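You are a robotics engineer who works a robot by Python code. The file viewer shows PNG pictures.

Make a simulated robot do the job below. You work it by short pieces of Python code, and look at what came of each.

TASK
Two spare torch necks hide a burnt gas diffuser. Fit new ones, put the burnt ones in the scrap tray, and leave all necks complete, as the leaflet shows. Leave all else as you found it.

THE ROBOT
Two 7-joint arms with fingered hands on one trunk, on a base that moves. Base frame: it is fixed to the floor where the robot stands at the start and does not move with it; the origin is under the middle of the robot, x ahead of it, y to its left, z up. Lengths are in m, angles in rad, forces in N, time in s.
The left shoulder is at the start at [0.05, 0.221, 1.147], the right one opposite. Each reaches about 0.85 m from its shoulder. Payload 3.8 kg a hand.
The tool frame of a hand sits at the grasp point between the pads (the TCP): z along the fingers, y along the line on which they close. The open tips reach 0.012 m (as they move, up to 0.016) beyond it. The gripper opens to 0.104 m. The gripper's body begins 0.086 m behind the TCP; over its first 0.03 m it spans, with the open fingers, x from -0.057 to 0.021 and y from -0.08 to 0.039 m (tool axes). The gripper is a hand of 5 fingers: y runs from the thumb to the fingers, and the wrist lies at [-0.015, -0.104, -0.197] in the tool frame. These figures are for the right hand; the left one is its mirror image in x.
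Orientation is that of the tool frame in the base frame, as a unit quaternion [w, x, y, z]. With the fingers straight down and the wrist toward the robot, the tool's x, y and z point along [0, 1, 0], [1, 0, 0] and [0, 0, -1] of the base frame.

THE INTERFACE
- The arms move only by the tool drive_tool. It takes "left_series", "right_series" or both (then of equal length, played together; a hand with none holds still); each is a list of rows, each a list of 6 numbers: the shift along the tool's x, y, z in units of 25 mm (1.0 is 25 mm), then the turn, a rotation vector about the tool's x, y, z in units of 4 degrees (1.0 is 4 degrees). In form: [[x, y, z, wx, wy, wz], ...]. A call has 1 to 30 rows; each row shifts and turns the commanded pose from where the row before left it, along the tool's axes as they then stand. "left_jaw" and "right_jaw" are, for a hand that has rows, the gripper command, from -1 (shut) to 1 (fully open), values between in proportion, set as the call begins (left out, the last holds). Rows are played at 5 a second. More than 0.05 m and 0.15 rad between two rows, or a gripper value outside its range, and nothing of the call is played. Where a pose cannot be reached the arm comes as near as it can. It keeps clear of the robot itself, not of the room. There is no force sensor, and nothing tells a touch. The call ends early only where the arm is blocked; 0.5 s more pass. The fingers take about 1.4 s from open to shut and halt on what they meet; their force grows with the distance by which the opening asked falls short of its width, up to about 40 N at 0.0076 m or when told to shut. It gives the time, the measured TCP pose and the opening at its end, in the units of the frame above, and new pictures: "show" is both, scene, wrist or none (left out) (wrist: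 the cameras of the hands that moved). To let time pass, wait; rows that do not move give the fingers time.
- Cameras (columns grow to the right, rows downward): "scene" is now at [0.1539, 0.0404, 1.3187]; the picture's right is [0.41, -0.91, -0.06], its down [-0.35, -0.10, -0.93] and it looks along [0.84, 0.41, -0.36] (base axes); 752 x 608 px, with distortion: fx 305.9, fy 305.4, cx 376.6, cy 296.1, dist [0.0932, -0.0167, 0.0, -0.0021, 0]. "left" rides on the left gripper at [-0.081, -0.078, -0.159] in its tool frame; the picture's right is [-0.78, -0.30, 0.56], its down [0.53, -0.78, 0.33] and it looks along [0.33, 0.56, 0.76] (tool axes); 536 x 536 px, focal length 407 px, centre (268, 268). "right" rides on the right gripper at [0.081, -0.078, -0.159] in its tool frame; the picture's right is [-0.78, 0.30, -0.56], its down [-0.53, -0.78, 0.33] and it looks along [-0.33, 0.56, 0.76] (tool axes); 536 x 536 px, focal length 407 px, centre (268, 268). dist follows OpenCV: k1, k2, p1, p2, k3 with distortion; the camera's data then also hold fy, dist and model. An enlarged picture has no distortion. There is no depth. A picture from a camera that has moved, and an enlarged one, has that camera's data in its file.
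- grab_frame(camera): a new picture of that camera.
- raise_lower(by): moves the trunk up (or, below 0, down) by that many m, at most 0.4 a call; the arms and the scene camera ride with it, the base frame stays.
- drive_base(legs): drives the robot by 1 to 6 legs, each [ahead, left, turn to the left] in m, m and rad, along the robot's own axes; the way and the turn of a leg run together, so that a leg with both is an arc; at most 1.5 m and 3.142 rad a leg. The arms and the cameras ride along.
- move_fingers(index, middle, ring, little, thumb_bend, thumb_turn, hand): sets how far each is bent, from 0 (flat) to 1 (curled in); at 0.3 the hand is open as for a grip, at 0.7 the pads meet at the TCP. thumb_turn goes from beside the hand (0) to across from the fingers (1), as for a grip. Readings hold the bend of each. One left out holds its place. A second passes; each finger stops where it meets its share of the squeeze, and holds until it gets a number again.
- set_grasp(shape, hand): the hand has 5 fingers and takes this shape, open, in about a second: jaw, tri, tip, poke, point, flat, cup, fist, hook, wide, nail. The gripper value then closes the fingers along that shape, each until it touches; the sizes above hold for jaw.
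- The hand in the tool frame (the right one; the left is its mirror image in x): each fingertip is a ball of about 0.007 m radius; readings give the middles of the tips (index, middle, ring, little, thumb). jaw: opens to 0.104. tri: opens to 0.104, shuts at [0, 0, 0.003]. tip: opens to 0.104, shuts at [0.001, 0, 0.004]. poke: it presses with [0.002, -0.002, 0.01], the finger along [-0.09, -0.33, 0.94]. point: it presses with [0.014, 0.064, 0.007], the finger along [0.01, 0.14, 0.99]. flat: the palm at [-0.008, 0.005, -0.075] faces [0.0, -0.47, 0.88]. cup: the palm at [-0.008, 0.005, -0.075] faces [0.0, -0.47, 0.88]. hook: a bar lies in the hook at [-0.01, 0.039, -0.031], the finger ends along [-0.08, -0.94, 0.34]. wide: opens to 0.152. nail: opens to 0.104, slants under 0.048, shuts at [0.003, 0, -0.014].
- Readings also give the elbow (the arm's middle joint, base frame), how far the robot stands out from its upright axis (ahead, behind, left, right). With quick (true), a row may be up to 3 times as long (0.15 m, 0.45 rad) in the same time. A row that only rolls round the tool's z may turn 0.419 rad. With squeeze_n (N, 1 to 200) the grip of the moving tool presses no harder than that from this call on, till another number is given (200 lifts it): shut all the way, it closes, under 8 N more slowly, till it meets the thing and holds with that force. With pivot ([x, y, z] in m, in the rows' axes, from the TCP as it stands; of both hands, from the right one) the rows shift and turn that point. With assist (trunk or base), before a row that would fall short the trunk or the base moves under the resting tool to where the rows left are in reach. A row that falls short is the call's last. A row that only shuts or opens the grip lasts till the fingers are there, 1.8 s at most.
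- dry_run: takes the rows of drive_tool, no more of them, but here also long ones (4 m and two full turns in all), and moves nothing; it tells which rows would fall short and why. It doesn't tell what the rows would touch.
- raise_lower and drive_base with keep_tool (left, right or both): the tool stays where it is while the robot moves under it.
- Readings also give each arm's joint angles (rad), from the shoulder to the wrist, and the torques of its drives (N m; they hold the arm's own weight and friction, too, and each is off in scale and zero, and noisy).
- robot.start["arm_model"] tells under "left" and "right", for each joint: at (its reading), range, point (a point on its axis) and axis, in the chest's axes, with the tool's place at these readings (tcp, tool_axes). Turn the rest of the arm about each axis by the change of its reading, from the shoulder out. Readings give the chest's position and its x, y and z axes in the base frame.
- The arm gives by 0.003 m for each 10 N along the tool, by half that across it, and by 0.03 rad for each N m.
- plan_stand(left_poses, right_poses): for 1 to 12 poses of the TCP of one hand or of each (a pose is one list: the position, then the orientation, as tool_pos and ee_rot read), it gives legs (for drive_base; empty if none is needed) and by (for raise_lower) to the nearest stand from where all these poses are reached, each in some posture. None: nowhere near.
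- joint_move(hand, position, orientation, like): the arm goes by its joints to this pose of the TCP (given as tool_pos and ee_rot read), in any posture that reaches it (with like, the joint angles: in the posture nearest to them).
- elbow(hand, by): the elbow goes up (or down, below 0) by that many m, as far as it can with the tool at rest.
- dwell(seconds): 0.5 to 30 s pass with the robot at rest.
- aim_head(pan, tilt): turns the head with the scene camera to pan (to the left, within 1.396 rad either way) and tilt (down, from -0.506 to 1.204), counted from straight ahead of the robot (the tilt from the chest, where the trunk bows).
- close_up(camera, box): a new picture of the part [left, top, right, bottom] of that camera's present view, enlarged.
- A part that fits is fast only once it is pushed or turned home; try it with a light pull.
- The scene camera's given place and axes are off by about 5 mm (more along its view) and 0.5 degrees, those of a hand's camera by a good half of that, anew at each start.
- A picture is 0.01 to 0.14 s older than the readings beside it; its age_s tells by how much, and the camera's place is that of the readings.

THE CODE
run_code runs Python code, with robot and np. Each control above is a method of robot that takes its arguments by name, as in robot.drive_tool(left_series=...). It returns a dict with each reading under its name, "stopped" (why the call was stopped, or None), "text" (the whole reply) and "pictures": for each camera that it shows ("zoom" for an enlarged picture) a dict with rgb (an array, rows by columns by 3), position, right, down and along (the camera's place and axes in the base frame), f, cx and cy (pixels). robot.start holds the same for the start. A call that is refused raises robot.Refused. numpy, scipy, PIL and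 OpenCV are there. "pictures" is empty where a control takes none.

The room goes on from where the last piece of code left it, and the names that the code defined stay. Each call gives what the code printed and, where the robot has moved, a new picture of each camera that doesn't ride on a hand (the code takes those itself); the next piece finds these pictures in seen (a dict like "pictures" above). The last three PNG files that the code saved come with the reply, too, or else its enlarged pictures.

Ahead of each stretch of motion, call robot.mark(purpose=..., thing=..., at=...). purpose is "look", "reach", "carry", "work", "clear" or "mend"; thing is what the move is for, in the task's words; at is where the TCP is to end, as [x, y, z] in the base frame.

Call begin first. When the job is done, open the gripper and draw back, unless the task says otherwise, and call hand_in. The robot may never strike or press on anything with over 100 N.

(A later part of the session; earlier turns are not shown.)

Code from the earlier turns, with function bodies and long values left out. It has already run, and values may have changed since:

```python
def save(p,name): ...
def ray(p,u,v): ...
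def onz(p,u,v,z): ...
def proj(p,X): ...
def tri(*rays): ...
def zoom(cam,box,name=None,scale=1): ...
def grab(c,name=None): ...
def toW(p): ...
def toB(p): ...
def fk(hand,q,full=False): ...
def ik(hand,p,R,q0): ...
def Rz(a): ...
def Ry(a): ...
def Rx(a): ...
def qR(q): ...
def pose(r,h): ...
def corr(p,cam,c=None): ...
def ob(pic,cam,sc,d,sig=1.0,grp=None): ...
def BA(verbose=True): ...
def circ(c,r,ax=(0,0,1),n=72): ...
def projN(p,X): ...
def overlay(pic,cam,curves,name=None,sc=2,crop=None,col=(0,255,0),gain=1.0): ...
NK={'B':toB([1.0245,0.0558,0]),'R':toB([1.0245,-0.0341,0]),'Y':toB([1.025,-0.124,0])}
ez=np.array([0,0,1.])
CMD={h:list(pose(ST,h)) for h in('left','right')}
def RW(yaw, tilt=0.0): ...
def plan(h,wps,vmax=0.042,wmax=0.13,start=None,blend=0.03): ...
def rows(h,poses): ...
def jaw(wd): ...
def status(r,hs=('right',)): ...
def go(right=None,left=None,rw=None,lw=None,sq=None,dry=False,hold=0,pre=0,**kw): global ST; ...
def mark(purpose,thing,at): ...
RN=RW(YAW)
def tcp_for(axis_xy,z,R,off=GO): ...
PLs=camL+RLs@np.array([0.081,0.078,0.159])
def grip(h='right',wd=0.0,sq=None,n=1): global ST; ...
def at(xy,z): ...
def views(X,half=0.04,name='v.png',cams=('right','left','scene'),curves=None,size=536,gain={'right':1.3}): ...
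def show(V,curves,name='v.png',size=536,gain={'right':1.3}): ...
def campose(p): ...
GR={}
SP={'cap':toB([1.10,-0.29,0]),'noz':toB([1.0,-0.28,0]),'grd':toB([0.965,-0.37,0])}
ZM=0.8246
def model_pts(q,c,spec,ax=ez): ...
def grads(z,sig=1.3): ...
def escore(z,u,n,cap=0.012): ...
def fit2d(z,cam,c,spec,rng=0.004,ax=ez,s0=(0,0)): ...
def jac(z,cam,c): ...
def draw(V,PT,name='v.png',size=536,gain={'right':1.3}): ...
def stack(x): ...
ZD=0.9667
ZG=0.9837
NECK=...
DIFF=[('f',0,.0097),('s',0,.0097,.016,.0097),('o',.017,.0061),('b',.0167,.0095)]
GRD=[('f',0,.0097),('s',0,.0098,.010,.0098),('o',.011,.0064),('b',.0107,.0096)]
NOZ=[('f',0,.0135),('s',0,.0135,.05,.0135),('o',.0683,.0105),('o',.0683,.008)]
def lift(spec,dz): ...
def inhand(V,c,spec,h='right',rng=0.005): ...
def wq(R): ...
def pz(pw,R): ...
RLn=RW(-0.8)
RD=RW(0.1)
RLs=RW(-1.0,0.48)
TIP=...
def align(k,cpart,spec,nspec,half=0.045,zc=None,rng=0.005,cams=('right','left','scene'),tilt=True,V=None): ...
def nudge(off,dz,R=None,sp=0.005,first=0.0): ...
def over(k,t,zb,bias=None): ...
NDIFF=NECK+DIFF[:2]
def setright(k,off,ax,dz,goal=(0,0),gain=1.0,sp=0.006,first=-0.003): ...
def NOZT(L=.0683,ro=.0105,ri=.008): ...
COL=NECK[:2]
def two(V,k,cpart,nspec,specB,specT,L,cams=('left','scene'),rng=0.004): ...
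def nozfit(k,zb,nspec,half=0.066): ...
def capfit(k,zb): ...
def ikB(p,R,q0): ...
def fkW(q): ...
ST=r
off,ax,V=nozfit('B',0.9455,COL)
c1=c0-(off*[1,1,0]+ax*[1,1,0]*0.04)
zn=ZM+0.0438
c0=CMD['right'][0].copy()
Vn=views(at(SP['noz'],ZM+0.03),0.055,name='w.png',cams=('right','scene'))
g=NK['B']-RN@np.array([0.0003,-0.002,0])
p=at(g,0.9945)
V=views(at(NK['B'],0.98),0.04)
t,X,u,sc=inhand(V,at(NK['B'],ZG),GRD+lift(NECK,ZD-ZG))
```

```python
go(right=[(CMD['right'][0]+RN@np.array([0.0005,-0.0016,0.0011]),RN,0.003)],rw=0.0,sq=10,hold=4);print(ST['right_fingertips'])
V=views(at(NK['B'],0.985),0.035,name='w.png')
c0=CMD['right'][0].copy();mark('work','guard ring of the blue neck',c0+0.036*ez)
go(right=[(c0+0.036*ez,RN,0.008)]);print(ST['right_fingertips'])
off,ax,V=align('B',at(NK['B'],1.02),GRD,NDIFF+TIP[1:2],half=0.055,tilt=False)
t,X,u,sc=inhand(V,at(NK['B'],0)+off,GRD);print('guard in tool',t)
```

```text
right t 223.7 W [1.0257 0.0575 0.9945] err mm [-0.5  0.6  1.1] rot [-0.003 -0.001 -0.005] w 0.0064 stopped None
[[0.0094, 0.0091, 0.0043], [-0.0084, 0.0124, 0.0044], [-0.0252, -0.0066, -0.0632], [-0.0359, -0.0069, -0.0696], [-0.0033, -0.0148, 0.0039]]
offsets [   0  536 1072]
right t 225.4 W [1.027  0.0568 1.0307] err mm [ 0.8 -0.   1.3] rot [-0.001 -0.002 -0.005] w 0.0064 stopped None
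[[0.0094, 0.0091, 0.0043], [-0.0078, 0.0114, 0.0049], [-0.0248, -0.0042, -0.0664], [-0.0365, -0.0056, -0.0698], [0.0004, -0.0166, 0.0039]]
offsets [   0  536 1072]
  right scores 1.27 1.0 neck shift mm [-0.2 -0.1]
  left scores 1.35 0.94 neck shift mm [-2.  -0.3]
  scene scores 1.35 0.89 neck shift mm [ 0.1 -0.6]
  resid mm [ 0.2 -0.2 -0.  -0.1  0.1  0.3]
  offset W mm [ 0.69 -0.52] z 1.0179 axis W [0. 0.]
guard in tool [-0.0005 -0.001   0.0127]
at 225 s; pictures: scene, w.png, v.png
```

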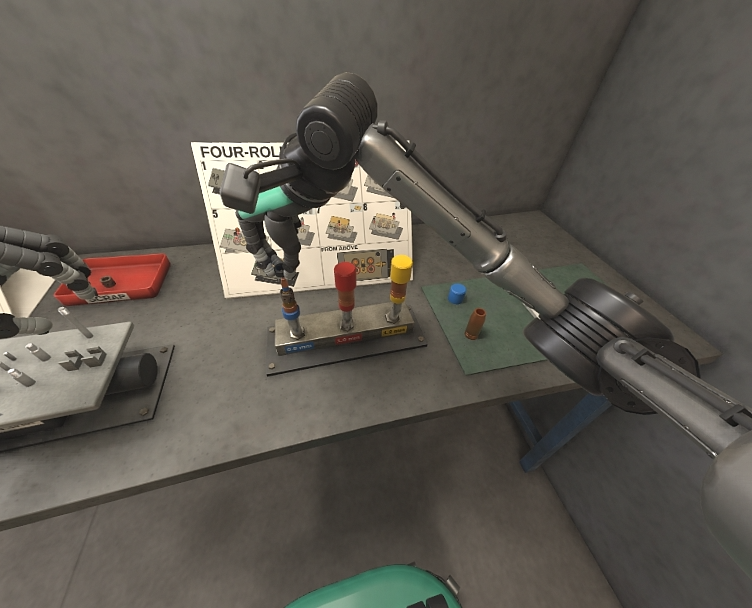

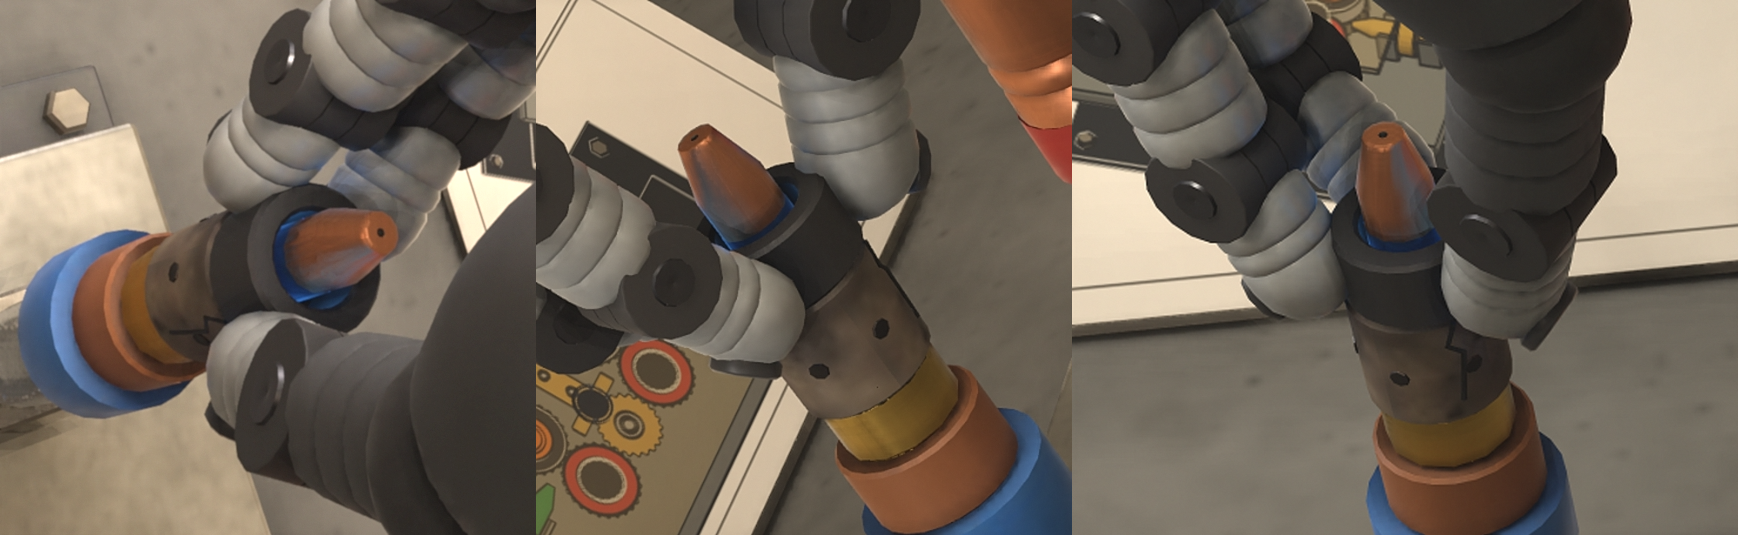

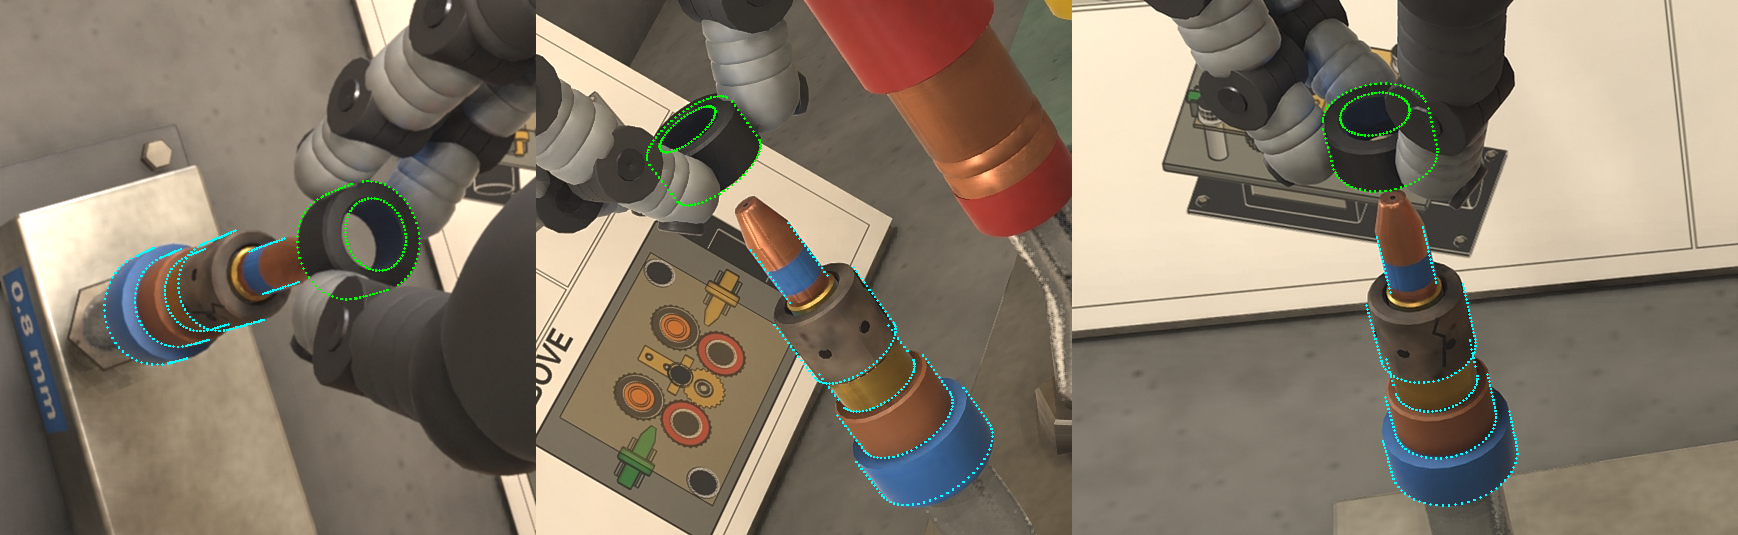

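```python
zg=ZM+0.0123;p=at(SP['grd'],zg);mark('carry','guard ring of the blue neck',p);c0=CMD['right'][0].copy()
go(right=[(at(0.95*c0+0.05*SP['grd'],1.056),RN,0.025),(at(0.3*c0+0.7*SP['grd'],1.053),RN),(at(SP['grd'],0.95),RN),(at(SP['grd'],zg+0.018),RN,0.035),(p,RN,0.006)])
print(ST['right_fingertips'],ST['right_joint angles'],ST['right_joint torques'])
V=views(at(SP['grd'],ZM+0.008),0.035,cams=('right','scene'))
```

```text
right t 229.6 W [ 0.9643 -0.3705  0.8372] err mm [-0.7 -0.5  0.3] rot [-0.003 -0.001 -0.005] w 0.0066 stopped None
[[0.0088, 0.0096, 0.0044], [-0.0092, 0.0114, 0.0033], [-0.0248, -0.0042, -0.0664], [-0.0365, -0.0056, -0.0698], [-0.0007, -0.0153, 0.003]] [-0.028, 0.918, 0.244, 1.707, 1.412, -1.274, -0.864] [6.87, 10.68, 6.96, 4.13, 0.5, 0.57, -0.02]
offsets [  0 536]
at 230 s; pictures: scene, v.png
```

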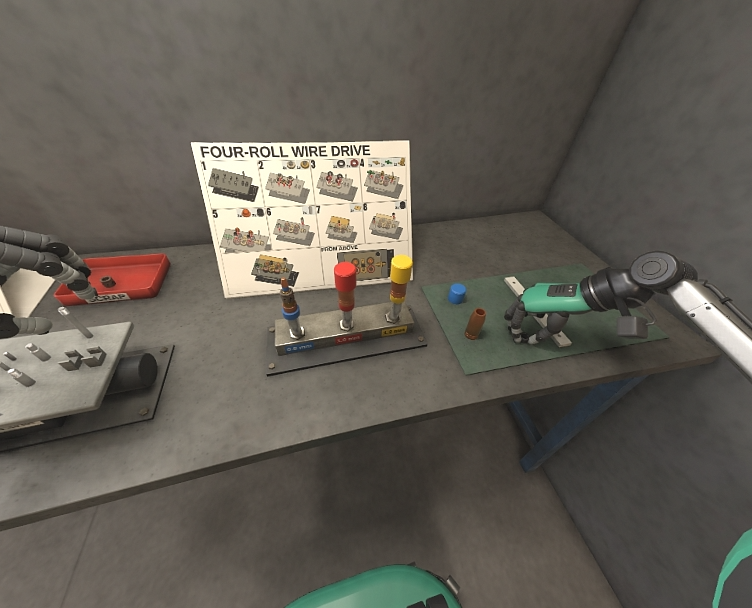

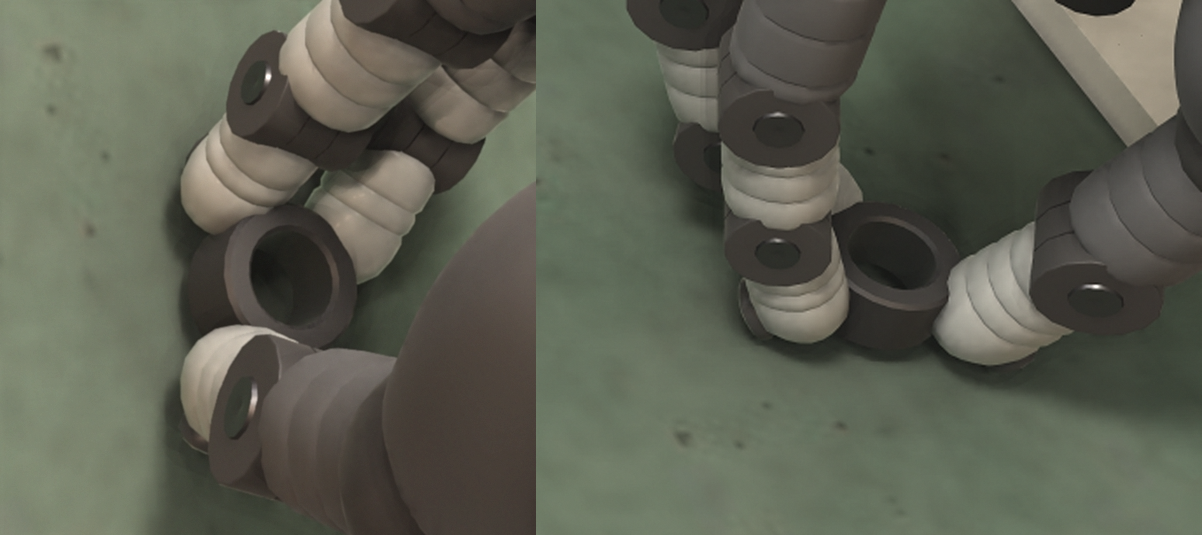

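```python
mark('clear','guard ring of the blue neck',at(SP['grd'],0.865))
grip(wd=0.036)
V=views(at(SP['grd'],ZM+0.008),0.035,name='w.png',cams=('right','scene'))
t,X,u,sc=inhand(V,at(SP['grd'],ZM),GRD);print('guard in tool',t,toW(X),sc);GR['grdB']=dict(xy=X*[1,1,0])
DF=toB([1.0507,-0.5787,0]);g=DF-RD@np.array([0,-0.0015,0])
p=at(g,0.872);mark('reach','new gas diffuser',p)
go(right=[(at(SP['grd'],0.865),RN,0.015),(at(0.75*SP['grd']+0.25*g,0.885),RW(0.65),0.03),(at(g,0.885),RD,0.035),(p,RD,0.02)],rw=0.04)
V=views(at(DF,ZM+0.008),0.04,cams=('right','scene'))
t,X,u,sc=inhand(V,at(DF,ZM),DIFF,rng=0.006);print('diff in tool',t,toW(X),toW(DF),sc)
draw(V,{'right':[(u,(0,255,0))]});print(ST['right_joint angles'],toW(ST['right_elbow']))
```

```text
right t 231.3 W [ 0.9643 -0.3704  0.8374] err mm [-0.7 -0.4  0.5] rot [-0.003 -0.001 -0.005] w 0.0361 stopped None
 tips [0.0083, 0.0252, 0.0041] [-0.0092, 0.0256, 0.0034] [-0.0009, -0.0261, 0.0032]
offsets [  0 536]
guard in tool [ 0.     -0.0026  0.0139] [ 0.9633 -0.3723  0.8246] 0.9009033960949486
right t 233.9 W [ 1.0508 -0.5796  0.873 ] err mm [-1.4 -1.   1. ] rot [ 0.001 -0.004  0.001] w 0.0395 stopped None
offsets [  0 536]
diff in tool [ 0.0011 -0.001   0.0492] [ 1.0514 -0.579   0.8246] [ 1.0507 -0.5787  0.    ] 1.5875452573828475
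[0.592, 0.988, 0.017, 0.965, 1.206, -1.157, -0.658] [ 0.6722 -0.4272  1.0514]
at 234 s; pictures: scene, w.png, v.png
```

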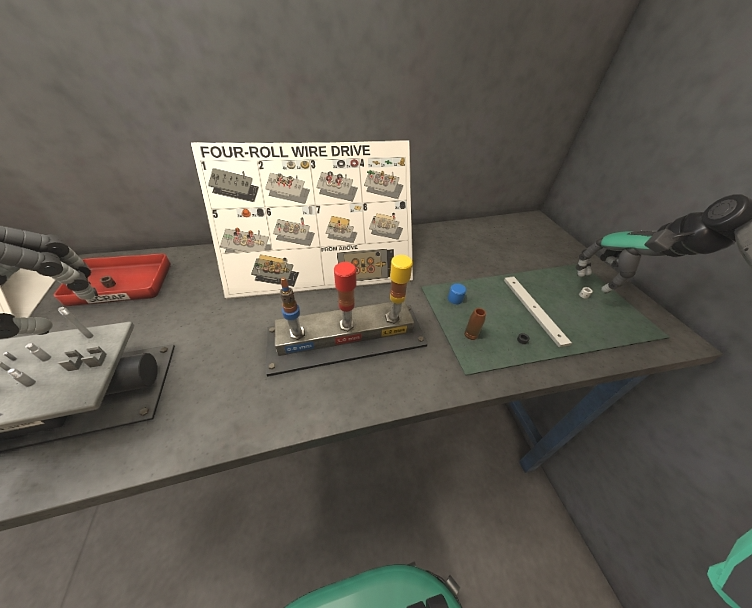

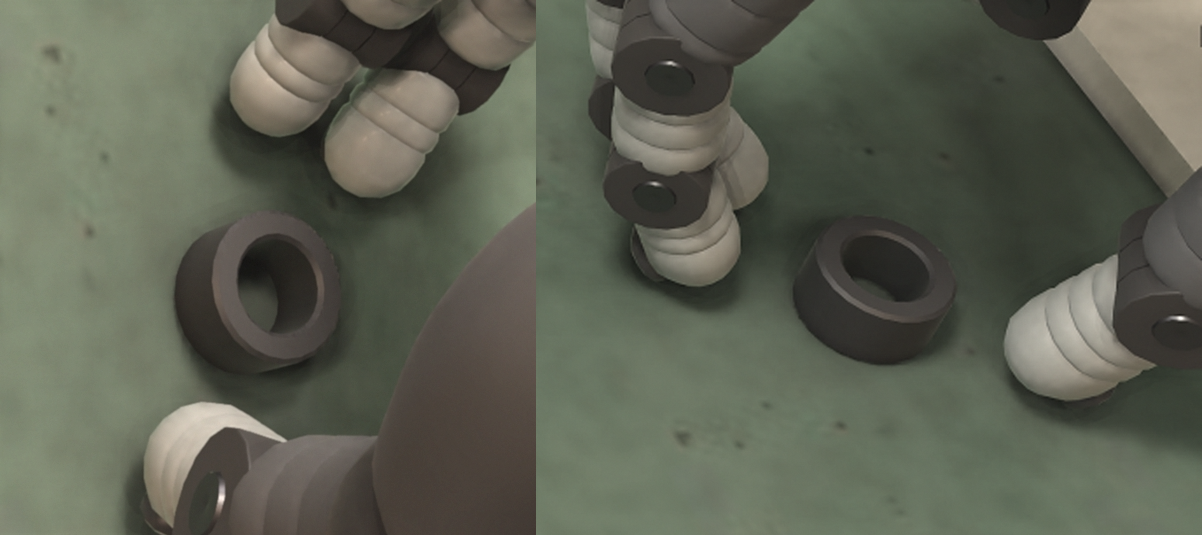

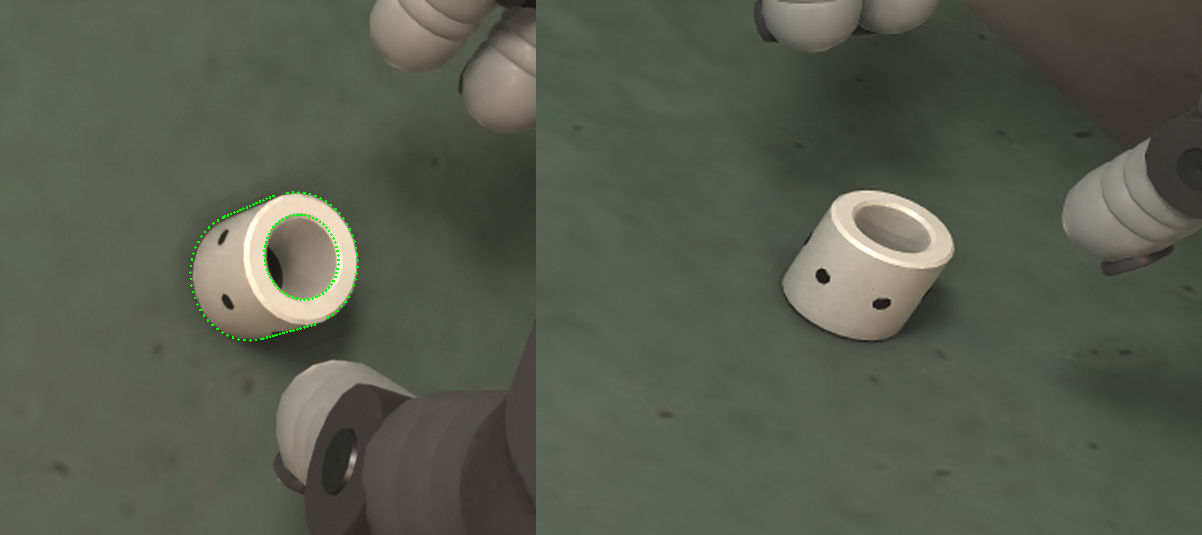

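```python
g=NK['B']-RLn@np.array([0.0,-0.0015,0])+toB([0.001,0,0]);p=at(g,0.9828);mark('reach','burnt diffuser of the blue neck',p)
wp=[(at(g,1.06),RLn),(at(g,1.02),RLn,0.022),(p,RLn,0.014)]
r=go(left=wp,dry=True)
if 'every row is in reach' in r['text']:
    go(left=wp,lw=0.042)
    V=views(at(NK['B'],0.975),0.04,cams=('left','scene'))
    t,X,u,sc=inhand(V,at(NK['B'],ZD),DIFF+NECK,'left');print('diff in tool',t,toW(X),sc)
    draw(V,{'left':[(u,(0,255,0))]});print(ST['left_fingertips'],ST['left_joint angles'],toW(ST['left_elbow']))
```

```text
11 rows: every row is in reach
left fingertips at the last pose, as now bent (base frame): [[0.987, 0.32, 0.978], [0.996, 0.336, 0.978], [0.977, 0.365, 1.038], [0.981, 0.375, 1.044], [0.949, 0.352, 0.979]]
left t 236.4 W [1.0285 0.0556 0.9832] err mm [0.4 0.3 0.4] rot [-0.001  0.004 -0.002] w 0.0411 stopped None
offsets [  0 536]
diff in tool [ 0.0021 -0.0007  0.0171] [1.028  0.0557 0.9667] 1.153072014806993
[[-0.0089, 0.028, 0.0032], [0.0089, 0.0273, 0.0043], [0.0254, -0.007, -0.0557], [0.0359, -0.0096, -0.0619], [0.0, -0.0285, 0.0027]] [0.951, 0.421, -0.716, 1.864, 0.883, -1.508, 0.131] [0.7836 0.3587 1.018 ]
at 236 s; pictures: scene, v.png
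```

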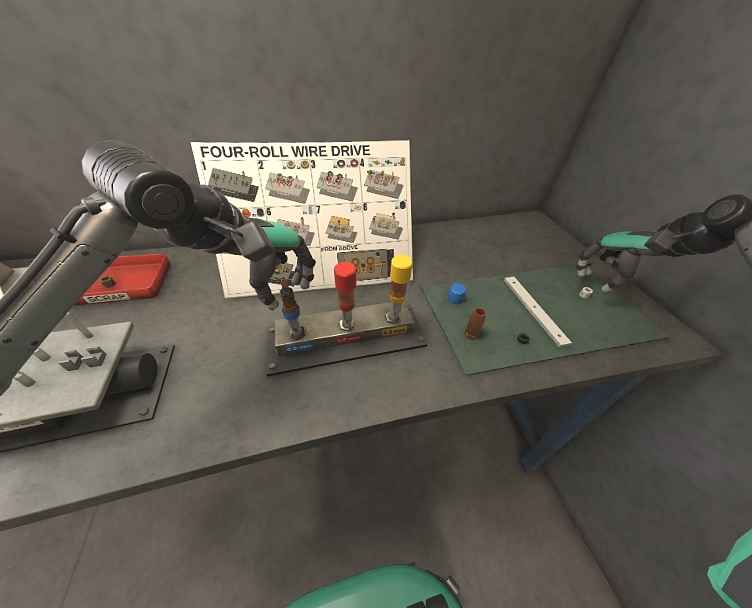

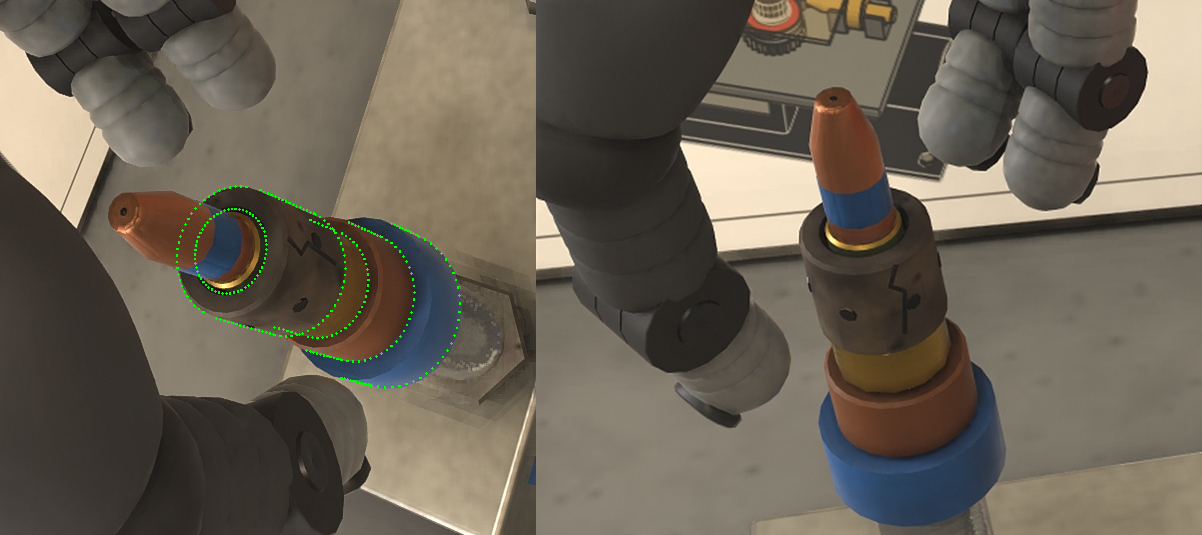

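```python
pL=CMD['left'][0]+RLn@np.array([0.001,0.0007,0.001])
go(left=[(pL,RLn,0.004)],lw=0.0,sq=10,hold=4);print(ST['left_fingertips'])
V=views(at(NK['B'],0.975),0.04,name='w.png',cams=('left','scene'))
mark('work','burnt diffuser of the blue neck',pL+0.052*ez)
go(left=[(pL+0.018*ez,RLn,0.006),(pL+0.052*ez,RLn,0.01)]);print(ST['left_fingertips'])
V=views(at(NK['B'],0.99),0.055,cams=('left','scene'))
```

```text
left t 239.3 W [1.0286 0.0559 0.9813] err mm [-0.7  0.4 -0.5] rot [-0.001  0.004 -0.002] w 0.0112 stopped None
[[-0.0092, 0.0071, 0.0044], [0.009, 0.008, 0.0042], [0.0252, -0.0056, -0.0616], [0.0352, -0.0081, -0.0682], [-0.0003, -0.0175, 0.0035]]
offsets [  0 536]
left t 241.2 W [1.0298 0.0539 1.0317] err mm [ 0.5 -1.6 -2.1] rot [-0.001  0.004 -0.002] w 0.0112 stopped None
[[-0.0092, 0.0071, 0.0044], [0.009, 0.008, 0.0042], [0.0249, -0.0044, -0.0658], [0.0363, -0.0064, -0.0708], [-0.0003, -0.0175, 0.0035]]
offsets [  0 536]
at 241 s; pictures: scene, w.png, v.png
```

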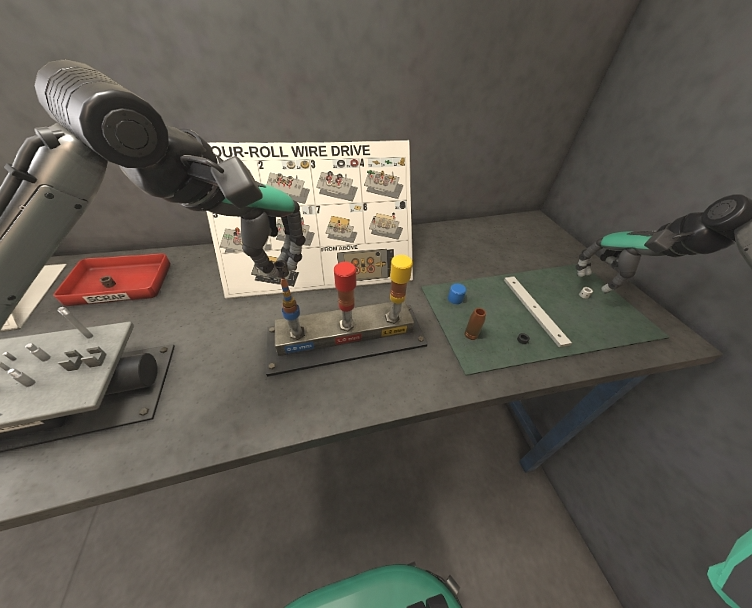

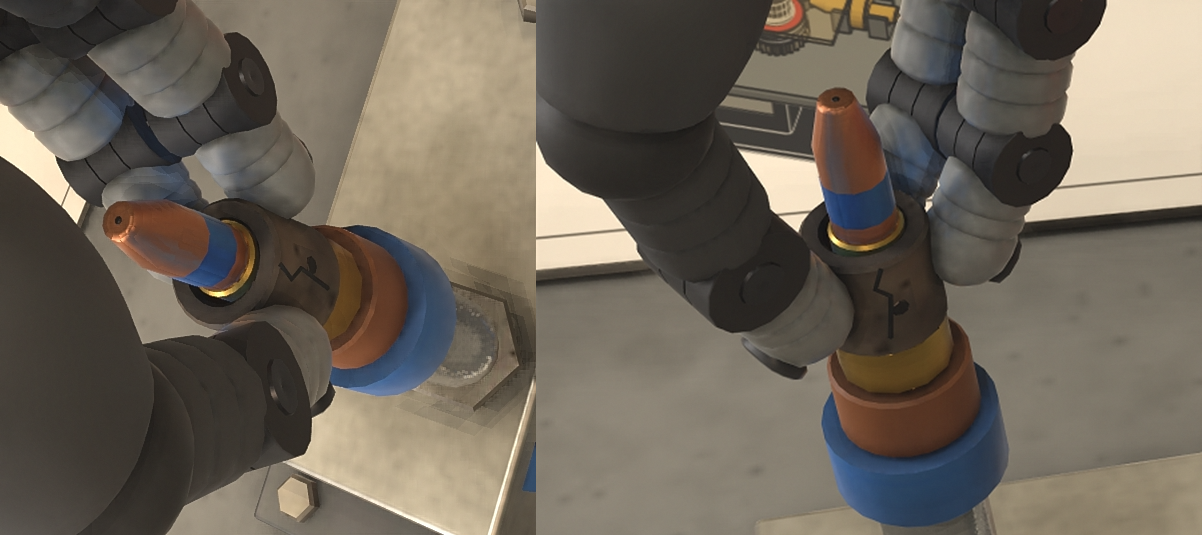

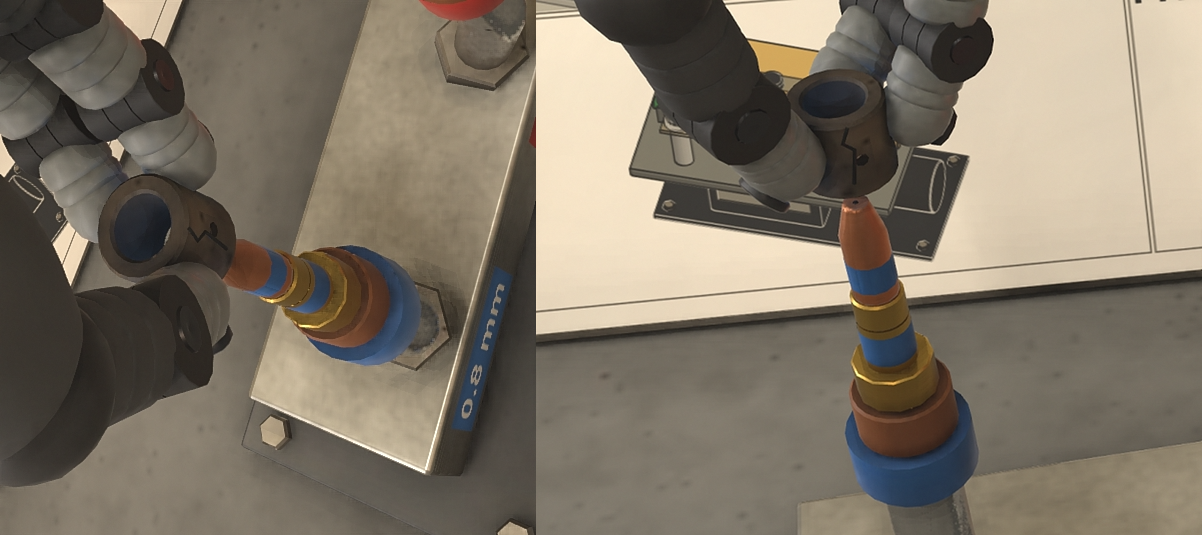

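```python
RT2=RW(-0.1,0.25);pT2=toB([1.283,0.393,0.847])
wp=[(at(pL,1.05),RLn,0.02),(toB([1.08,0.22,1.065]),RW(-0.5,0.1)),(toB([1.17,0.36,1.04]),RW(-0.2,0.2)),(toB([1.265,0.393,0.97]),RT2),(toB([1.281,0.393,0.875]),RT2,0.03),(pT2,RT2,0.01)]
r=go(left=wp,dry=True)
cp=np.array(ST['chest position']);Cc=np.array(ST['chest axes']).T
q,e,_=ik('left',Cc.T@(pT2-cp),Cc.T@RT2,np.array([1.208,0.316,-0.328,0.368,0.428,-0.56,0.014]));print(q,e,np.array([toW(cp+Cc@x) for x in fk('left',q,True)[2]])[3:])
if 'every row is in reach' in r['text']:
    mark('carry','burnt diffuser to the scrap tray',pT2)
    go(left=wp);print(ST['left_fingertips'],ST['left_joint angles'],toW(ST['left_elbow']))
    V=views(pT2,0.06,cams=('left','scene'))
```

```text
20 rows: every row is in reach
left fingertips at the last pose, as now bent (base frame): [[1.133, 0.727, 0.845], [1.13, 0.745, 0.845], [1.097, 0.755, 0.909], [1.093, 0.766, 0.914], [1.106, 0.731, 0.839]]
[ 1.1599  0.3209 -0.2182  0.4347  0.7516 -0.6561 -0.5241] 7.605040714438932e-06 [[0.82   0.3451 1.0671]
 [0.9179 0.3764 1.0307]
 [1.1352 0.423  1.0122]
 [1.1779 0.4186 0.9778]]
left t 245.6 W [1.2827 0.3918 0.8461] err mm [-0.3 -1.2 -0.9] rot [ 0.003  0.002 -0.003] w 0.0113 stopped None
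[[-0.0092, 0.0071, 0.0044], [0.0085, 0.0086, 0.0037], [0.0249, -0.0044, -0.0658], [0.0363, -0.0064, -0.0708], [-0.0003, -0.0175, 0.0035]] [1.178, 0.351, -0.372, 0.421, 0.878, -0.63, -0.501] [0.8181 0.3493 1.0711]
offsets [  0 536]
at 246 s; pictures: scene, v.png
```

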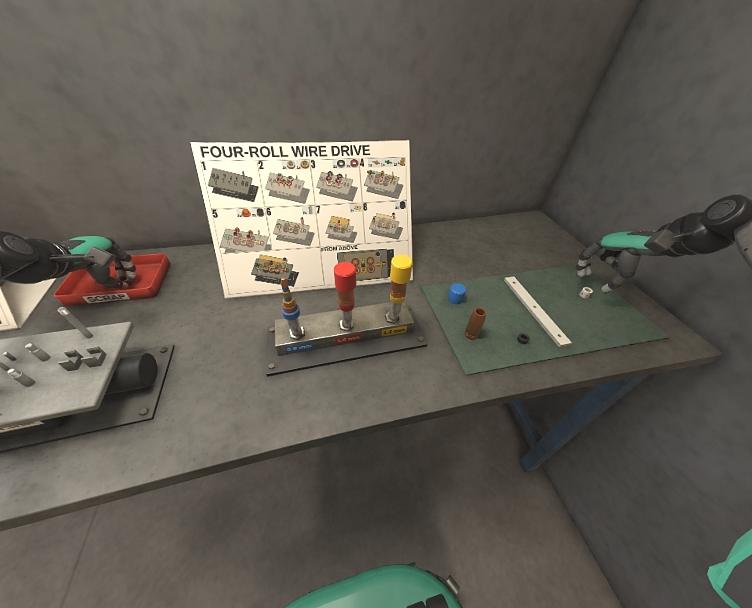

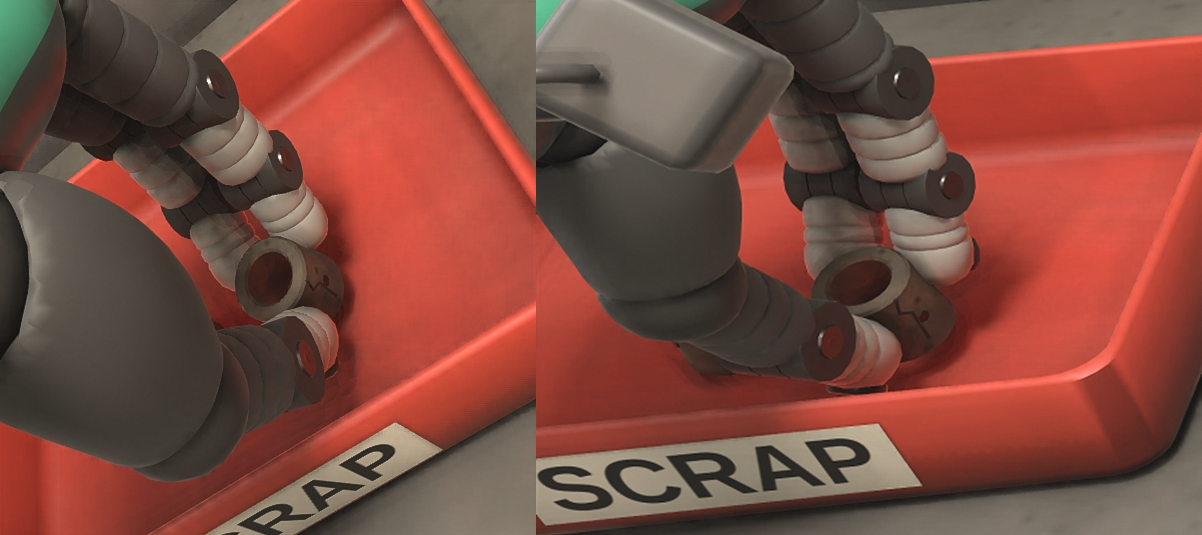

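```python
mark('clear','burnt diffuser in the scrap tray',PLs)
grip('left',wd=0.027)
Vt=views(pT2,0.06,name='w.png',cams=('left','scene'))
go(left=[(toB([1.279,0.393,0.89]),RT2,0.02),(toB([1.22,0.39,1.0]),RT2),(toB([1.10,0.34,1.07]),RW(-0.45,0.35)),(PLs,RLs)])
V=views(at(NK['B'],0.975),0.045,cams=('left','scene'))
Zt=zoom('scene',[40,235,190,345],'a.png',1.3)
```

```text
left t 247.0 W [1.2824 0.392  0.846 ] err mm [-0.6 -1.  -1. ] rot [ 0.003  0.002 -0.003] w 0.0272 stopped None
 tips [-0.0097, 0.0191, 0.0042] [0.0082, 0.02, 0.004] [0.0003, -0.0211, 0.0026]
offsets [  0 536]
left t 250.6 W [0.959  0.2577 1.067 ] err mm [ 1.1  0.3 -2.4] rot [-0.001 -0.002 -0.004] w 0.0276 stopped None
offsets [  0 536]
at 251 s; pictures: scene, w.png, v.png, a.png
```

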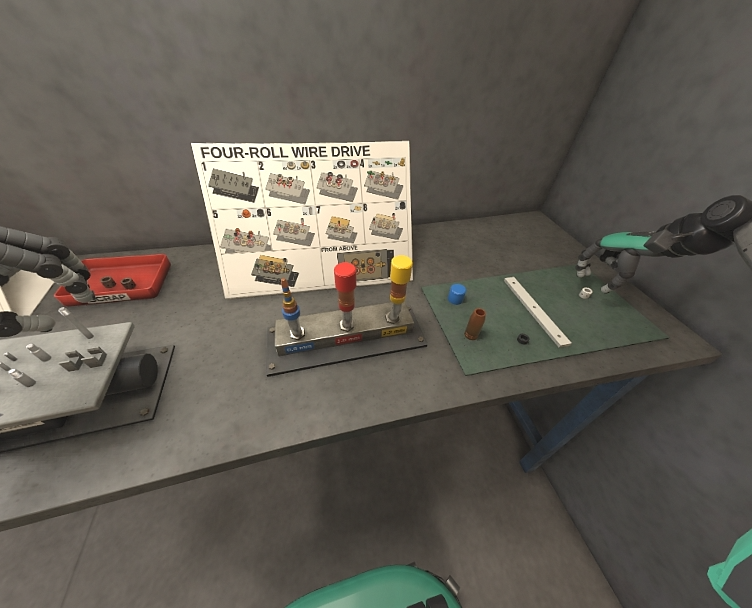

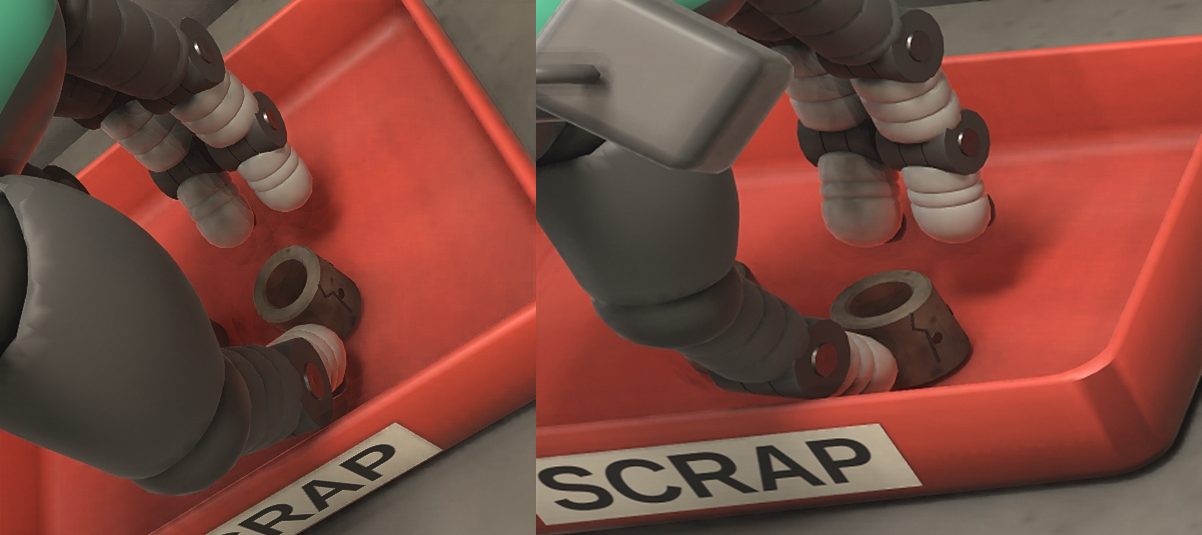

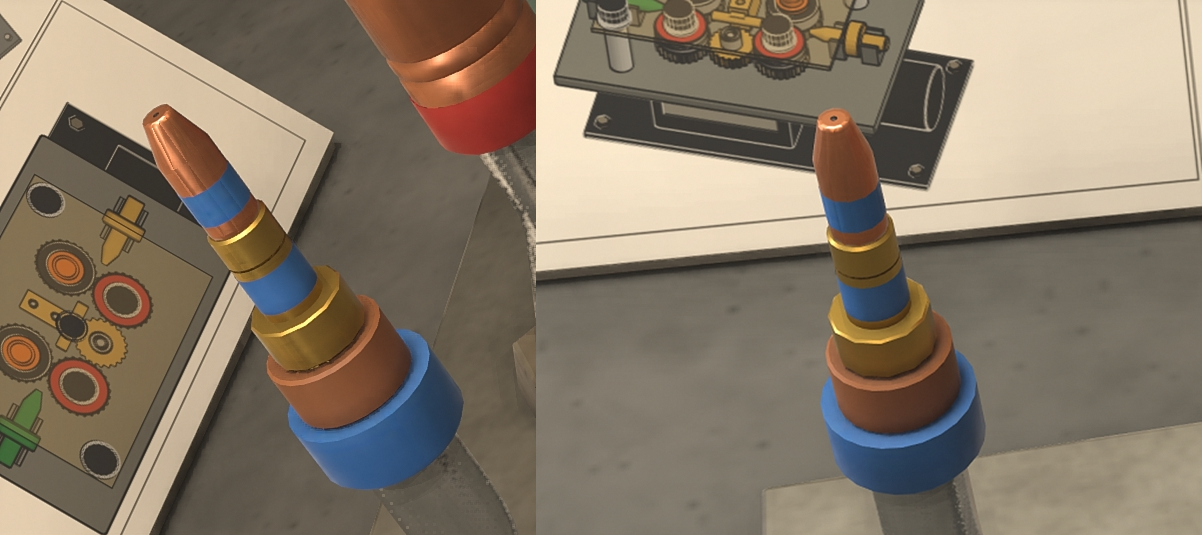

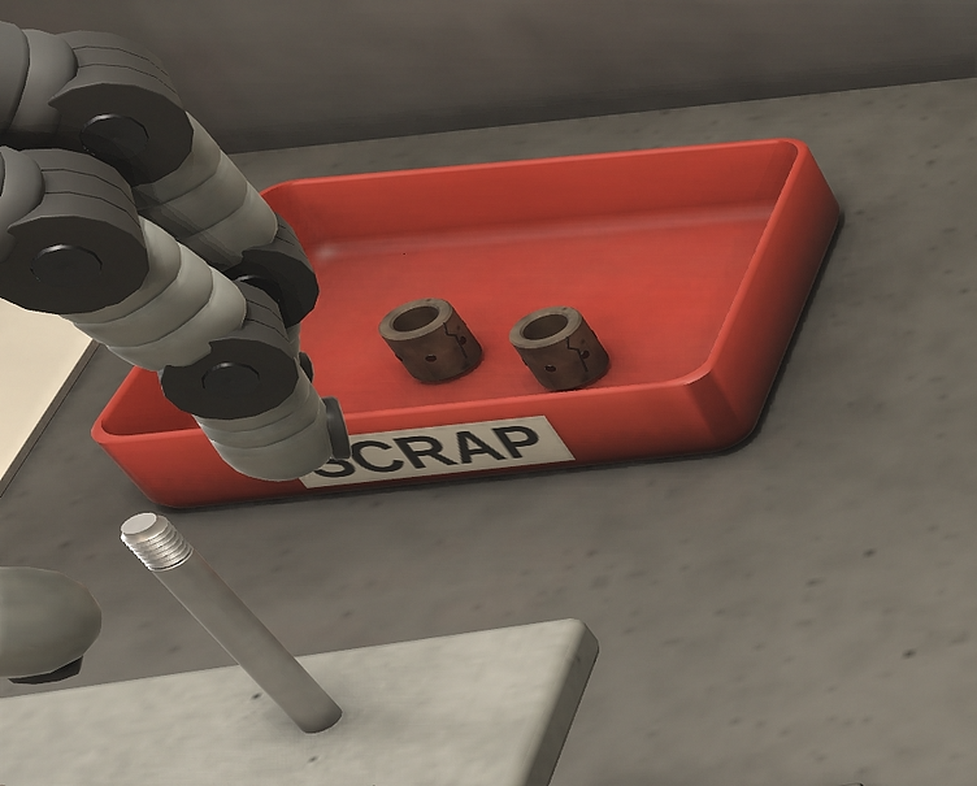

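```python
V=views(at(DF,ZM+0.008),0.04,cams=('right',))
t,X,u,sc=inhand(V,at(DF,ZM),DIFF,rng=0.006);print('diff in tool',t,toW(X),sc)
p=CMD['right'][0]+RD@np.array([t[0]-0.0005,t[1]+0.0018,0]);p[2]=ZM+0.0143
mark('reach','new gas diffuser',p)
go(right=[(p+0.015*ez,RD,0.014),(p,RD,0.008)])
V=views(at(DF,ZM+0.008),0.035,cams=('right','scene'))
t,X,u,sc=inhand(V,at(DF,ZM),DIFF,rng=0.006);print('diff in tool',t,toW(X),sc)
draw(V,{'right':[(u,(0,255,0))]});print(ST['right_fingertips'])
```

```text
offsets [0]
diff in tool [ 0.0015 -0.0019  0.0472] [ 1.0506 -0.5785  0.8246] 1.4765968838890622
right t 251.7 W [ 1.0531 -0.5785  0.839 ] err mm [ 1.1 -0.9  0.1] rot [-0.002 -0.001  0.004] w 0.0395 stopped None
offsets [  0 536]
diff in tool [-0.0002 -0.0026  0.0149] [ 1.0503 -0.5783  0.8246] 1.5324885921073086
[[0.0086, 0.0274, 0.0038], [-0.0088, 0.0276, 0.0038], [-0.0251, -0.0077, -0.0549], [-0.0362, -0.0078, -0.0621], [0.0004, -0.0278, 0.0027]]
at 252 s; pictures: scene, v.png
```

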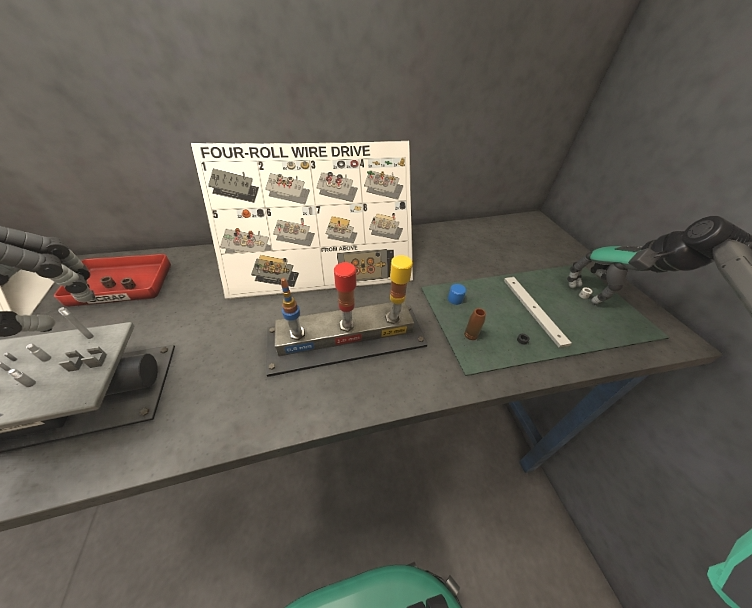

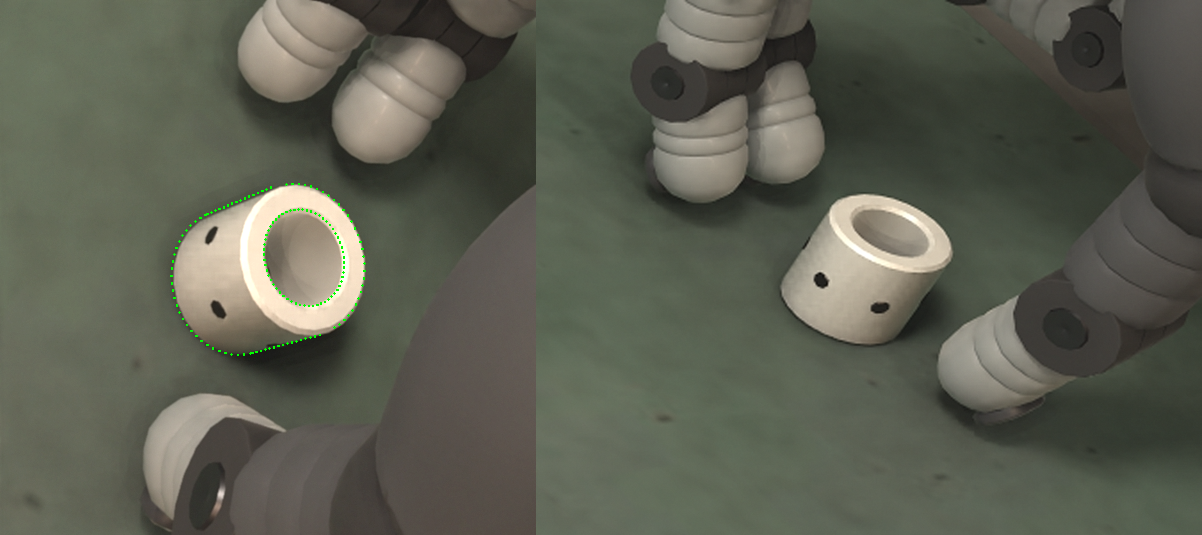

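```python
grip(sq=10)
V=views(at(DF,ZM+0.008),0.035,cams=('right','scene'))
t,X,u,sc=inhand(V,at(DF,ZM),DIFF,rng=0.006);print('diff in tool',t,toW(X),sc)
draw(V,{'right':[(u,(0,255,0))]})
BIAS=np.array([-0.0007,0.0]);pH=over('B',t,1.014);c0=CMD['right'][0].copy()
wp=[(at(c0,0.865),RD,0.012),(at(0.85*c0+0.15*pH,0.95),RW(0.25)),(at(0.48*c0+0.52*pH,1.06),RW(0.6)),(at(pH,1.058),RN,0.042),(pH,RN,0.012)]
r=go(right=wp+[(pH-0.052*ez+toB([0,0.005,0]),RN,0.03)],dry=True)
```

```text
right t 253.2 W [ 1.0531 -0.5784  0.8394] err mm [ 1.1 -0.8  0.5] rot [-0.002 -0.001  0.004] w 0.0124 stopped None
 tips [0.0093, 0.01, 0.0036] [-0.0088, 0.0127, 0.0042] [0.0004, -0.0178, 0.0035]
offsets [  0 536]
diff in tool [-0.0003 -0.003   0.0152] [ 1.0499 -0.5783  0.8246] 1.0856122976964497
25 rows: every row is in reach
right fingertips at the last pose, as now bent (base frame): [[0.966, 0.362, 0.972], [0.982, 0.355, 0.972], [0.988, 0.331, 1.031], [0.997, 0.325, 1.038], [0.96, 0.333, 0.973]]
at 253 s; pictures: scene, v.png
```

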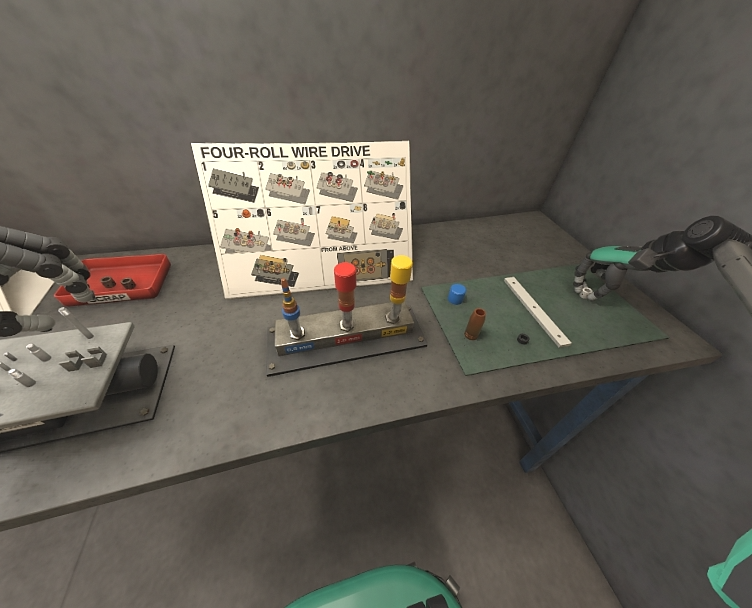

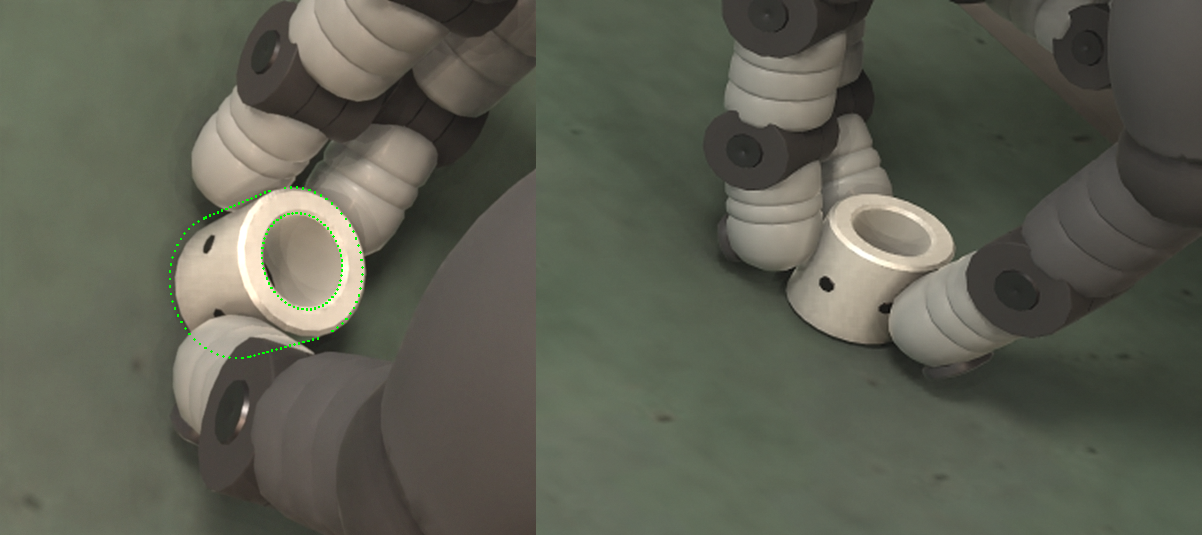

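```python
mark('carry','new gas diffuser to the blue neck',pH-0.047*ez)
go(right=wp);print(ST['right_fingertips'],ST['right_joint angles'])
off,ax,V=align('B',at(NK['B'],1.014),DIFF,NECK+TIP[:2],half=0.055)
```

```text
right t 258.3 W [1.0282 0.0611 1.0289] err mm [0.9 2.4 0.5] rot [ 0.002 -0.004 -0.005] w 0.0091 stopped None
[[0.0093, 0.01, 0.0036], [-0.0091, 0.0101, 0.0035], [-0.0258, -0.0042, -0.0651], [-0.0373, -0.0048, -0.0697], [0.0001, -0.0141, 0.0032]] [1.108, 0.326, -0.775, 1.806, 0.894, -1.569, 0.246]
offsets [   0  536 1072]
  right scores 1.31 0.8 neck shift mm [0.1 0.8]
  left scores 1.4 1.09 neck shift mm [-1.9  1.1]
  scene scores 1.46 0.75 neck shift mm [ 0.2 -0.5]
  resid mm [ 0.4  0.   0.2 -0.  -0.2  0.2]
  score 2.02 -> 2.21
  offset W mm [2.03 4.27] z 1.015 axis W [ 0.082 -0.025]
at 258 s; pictures: scene, v.png
```

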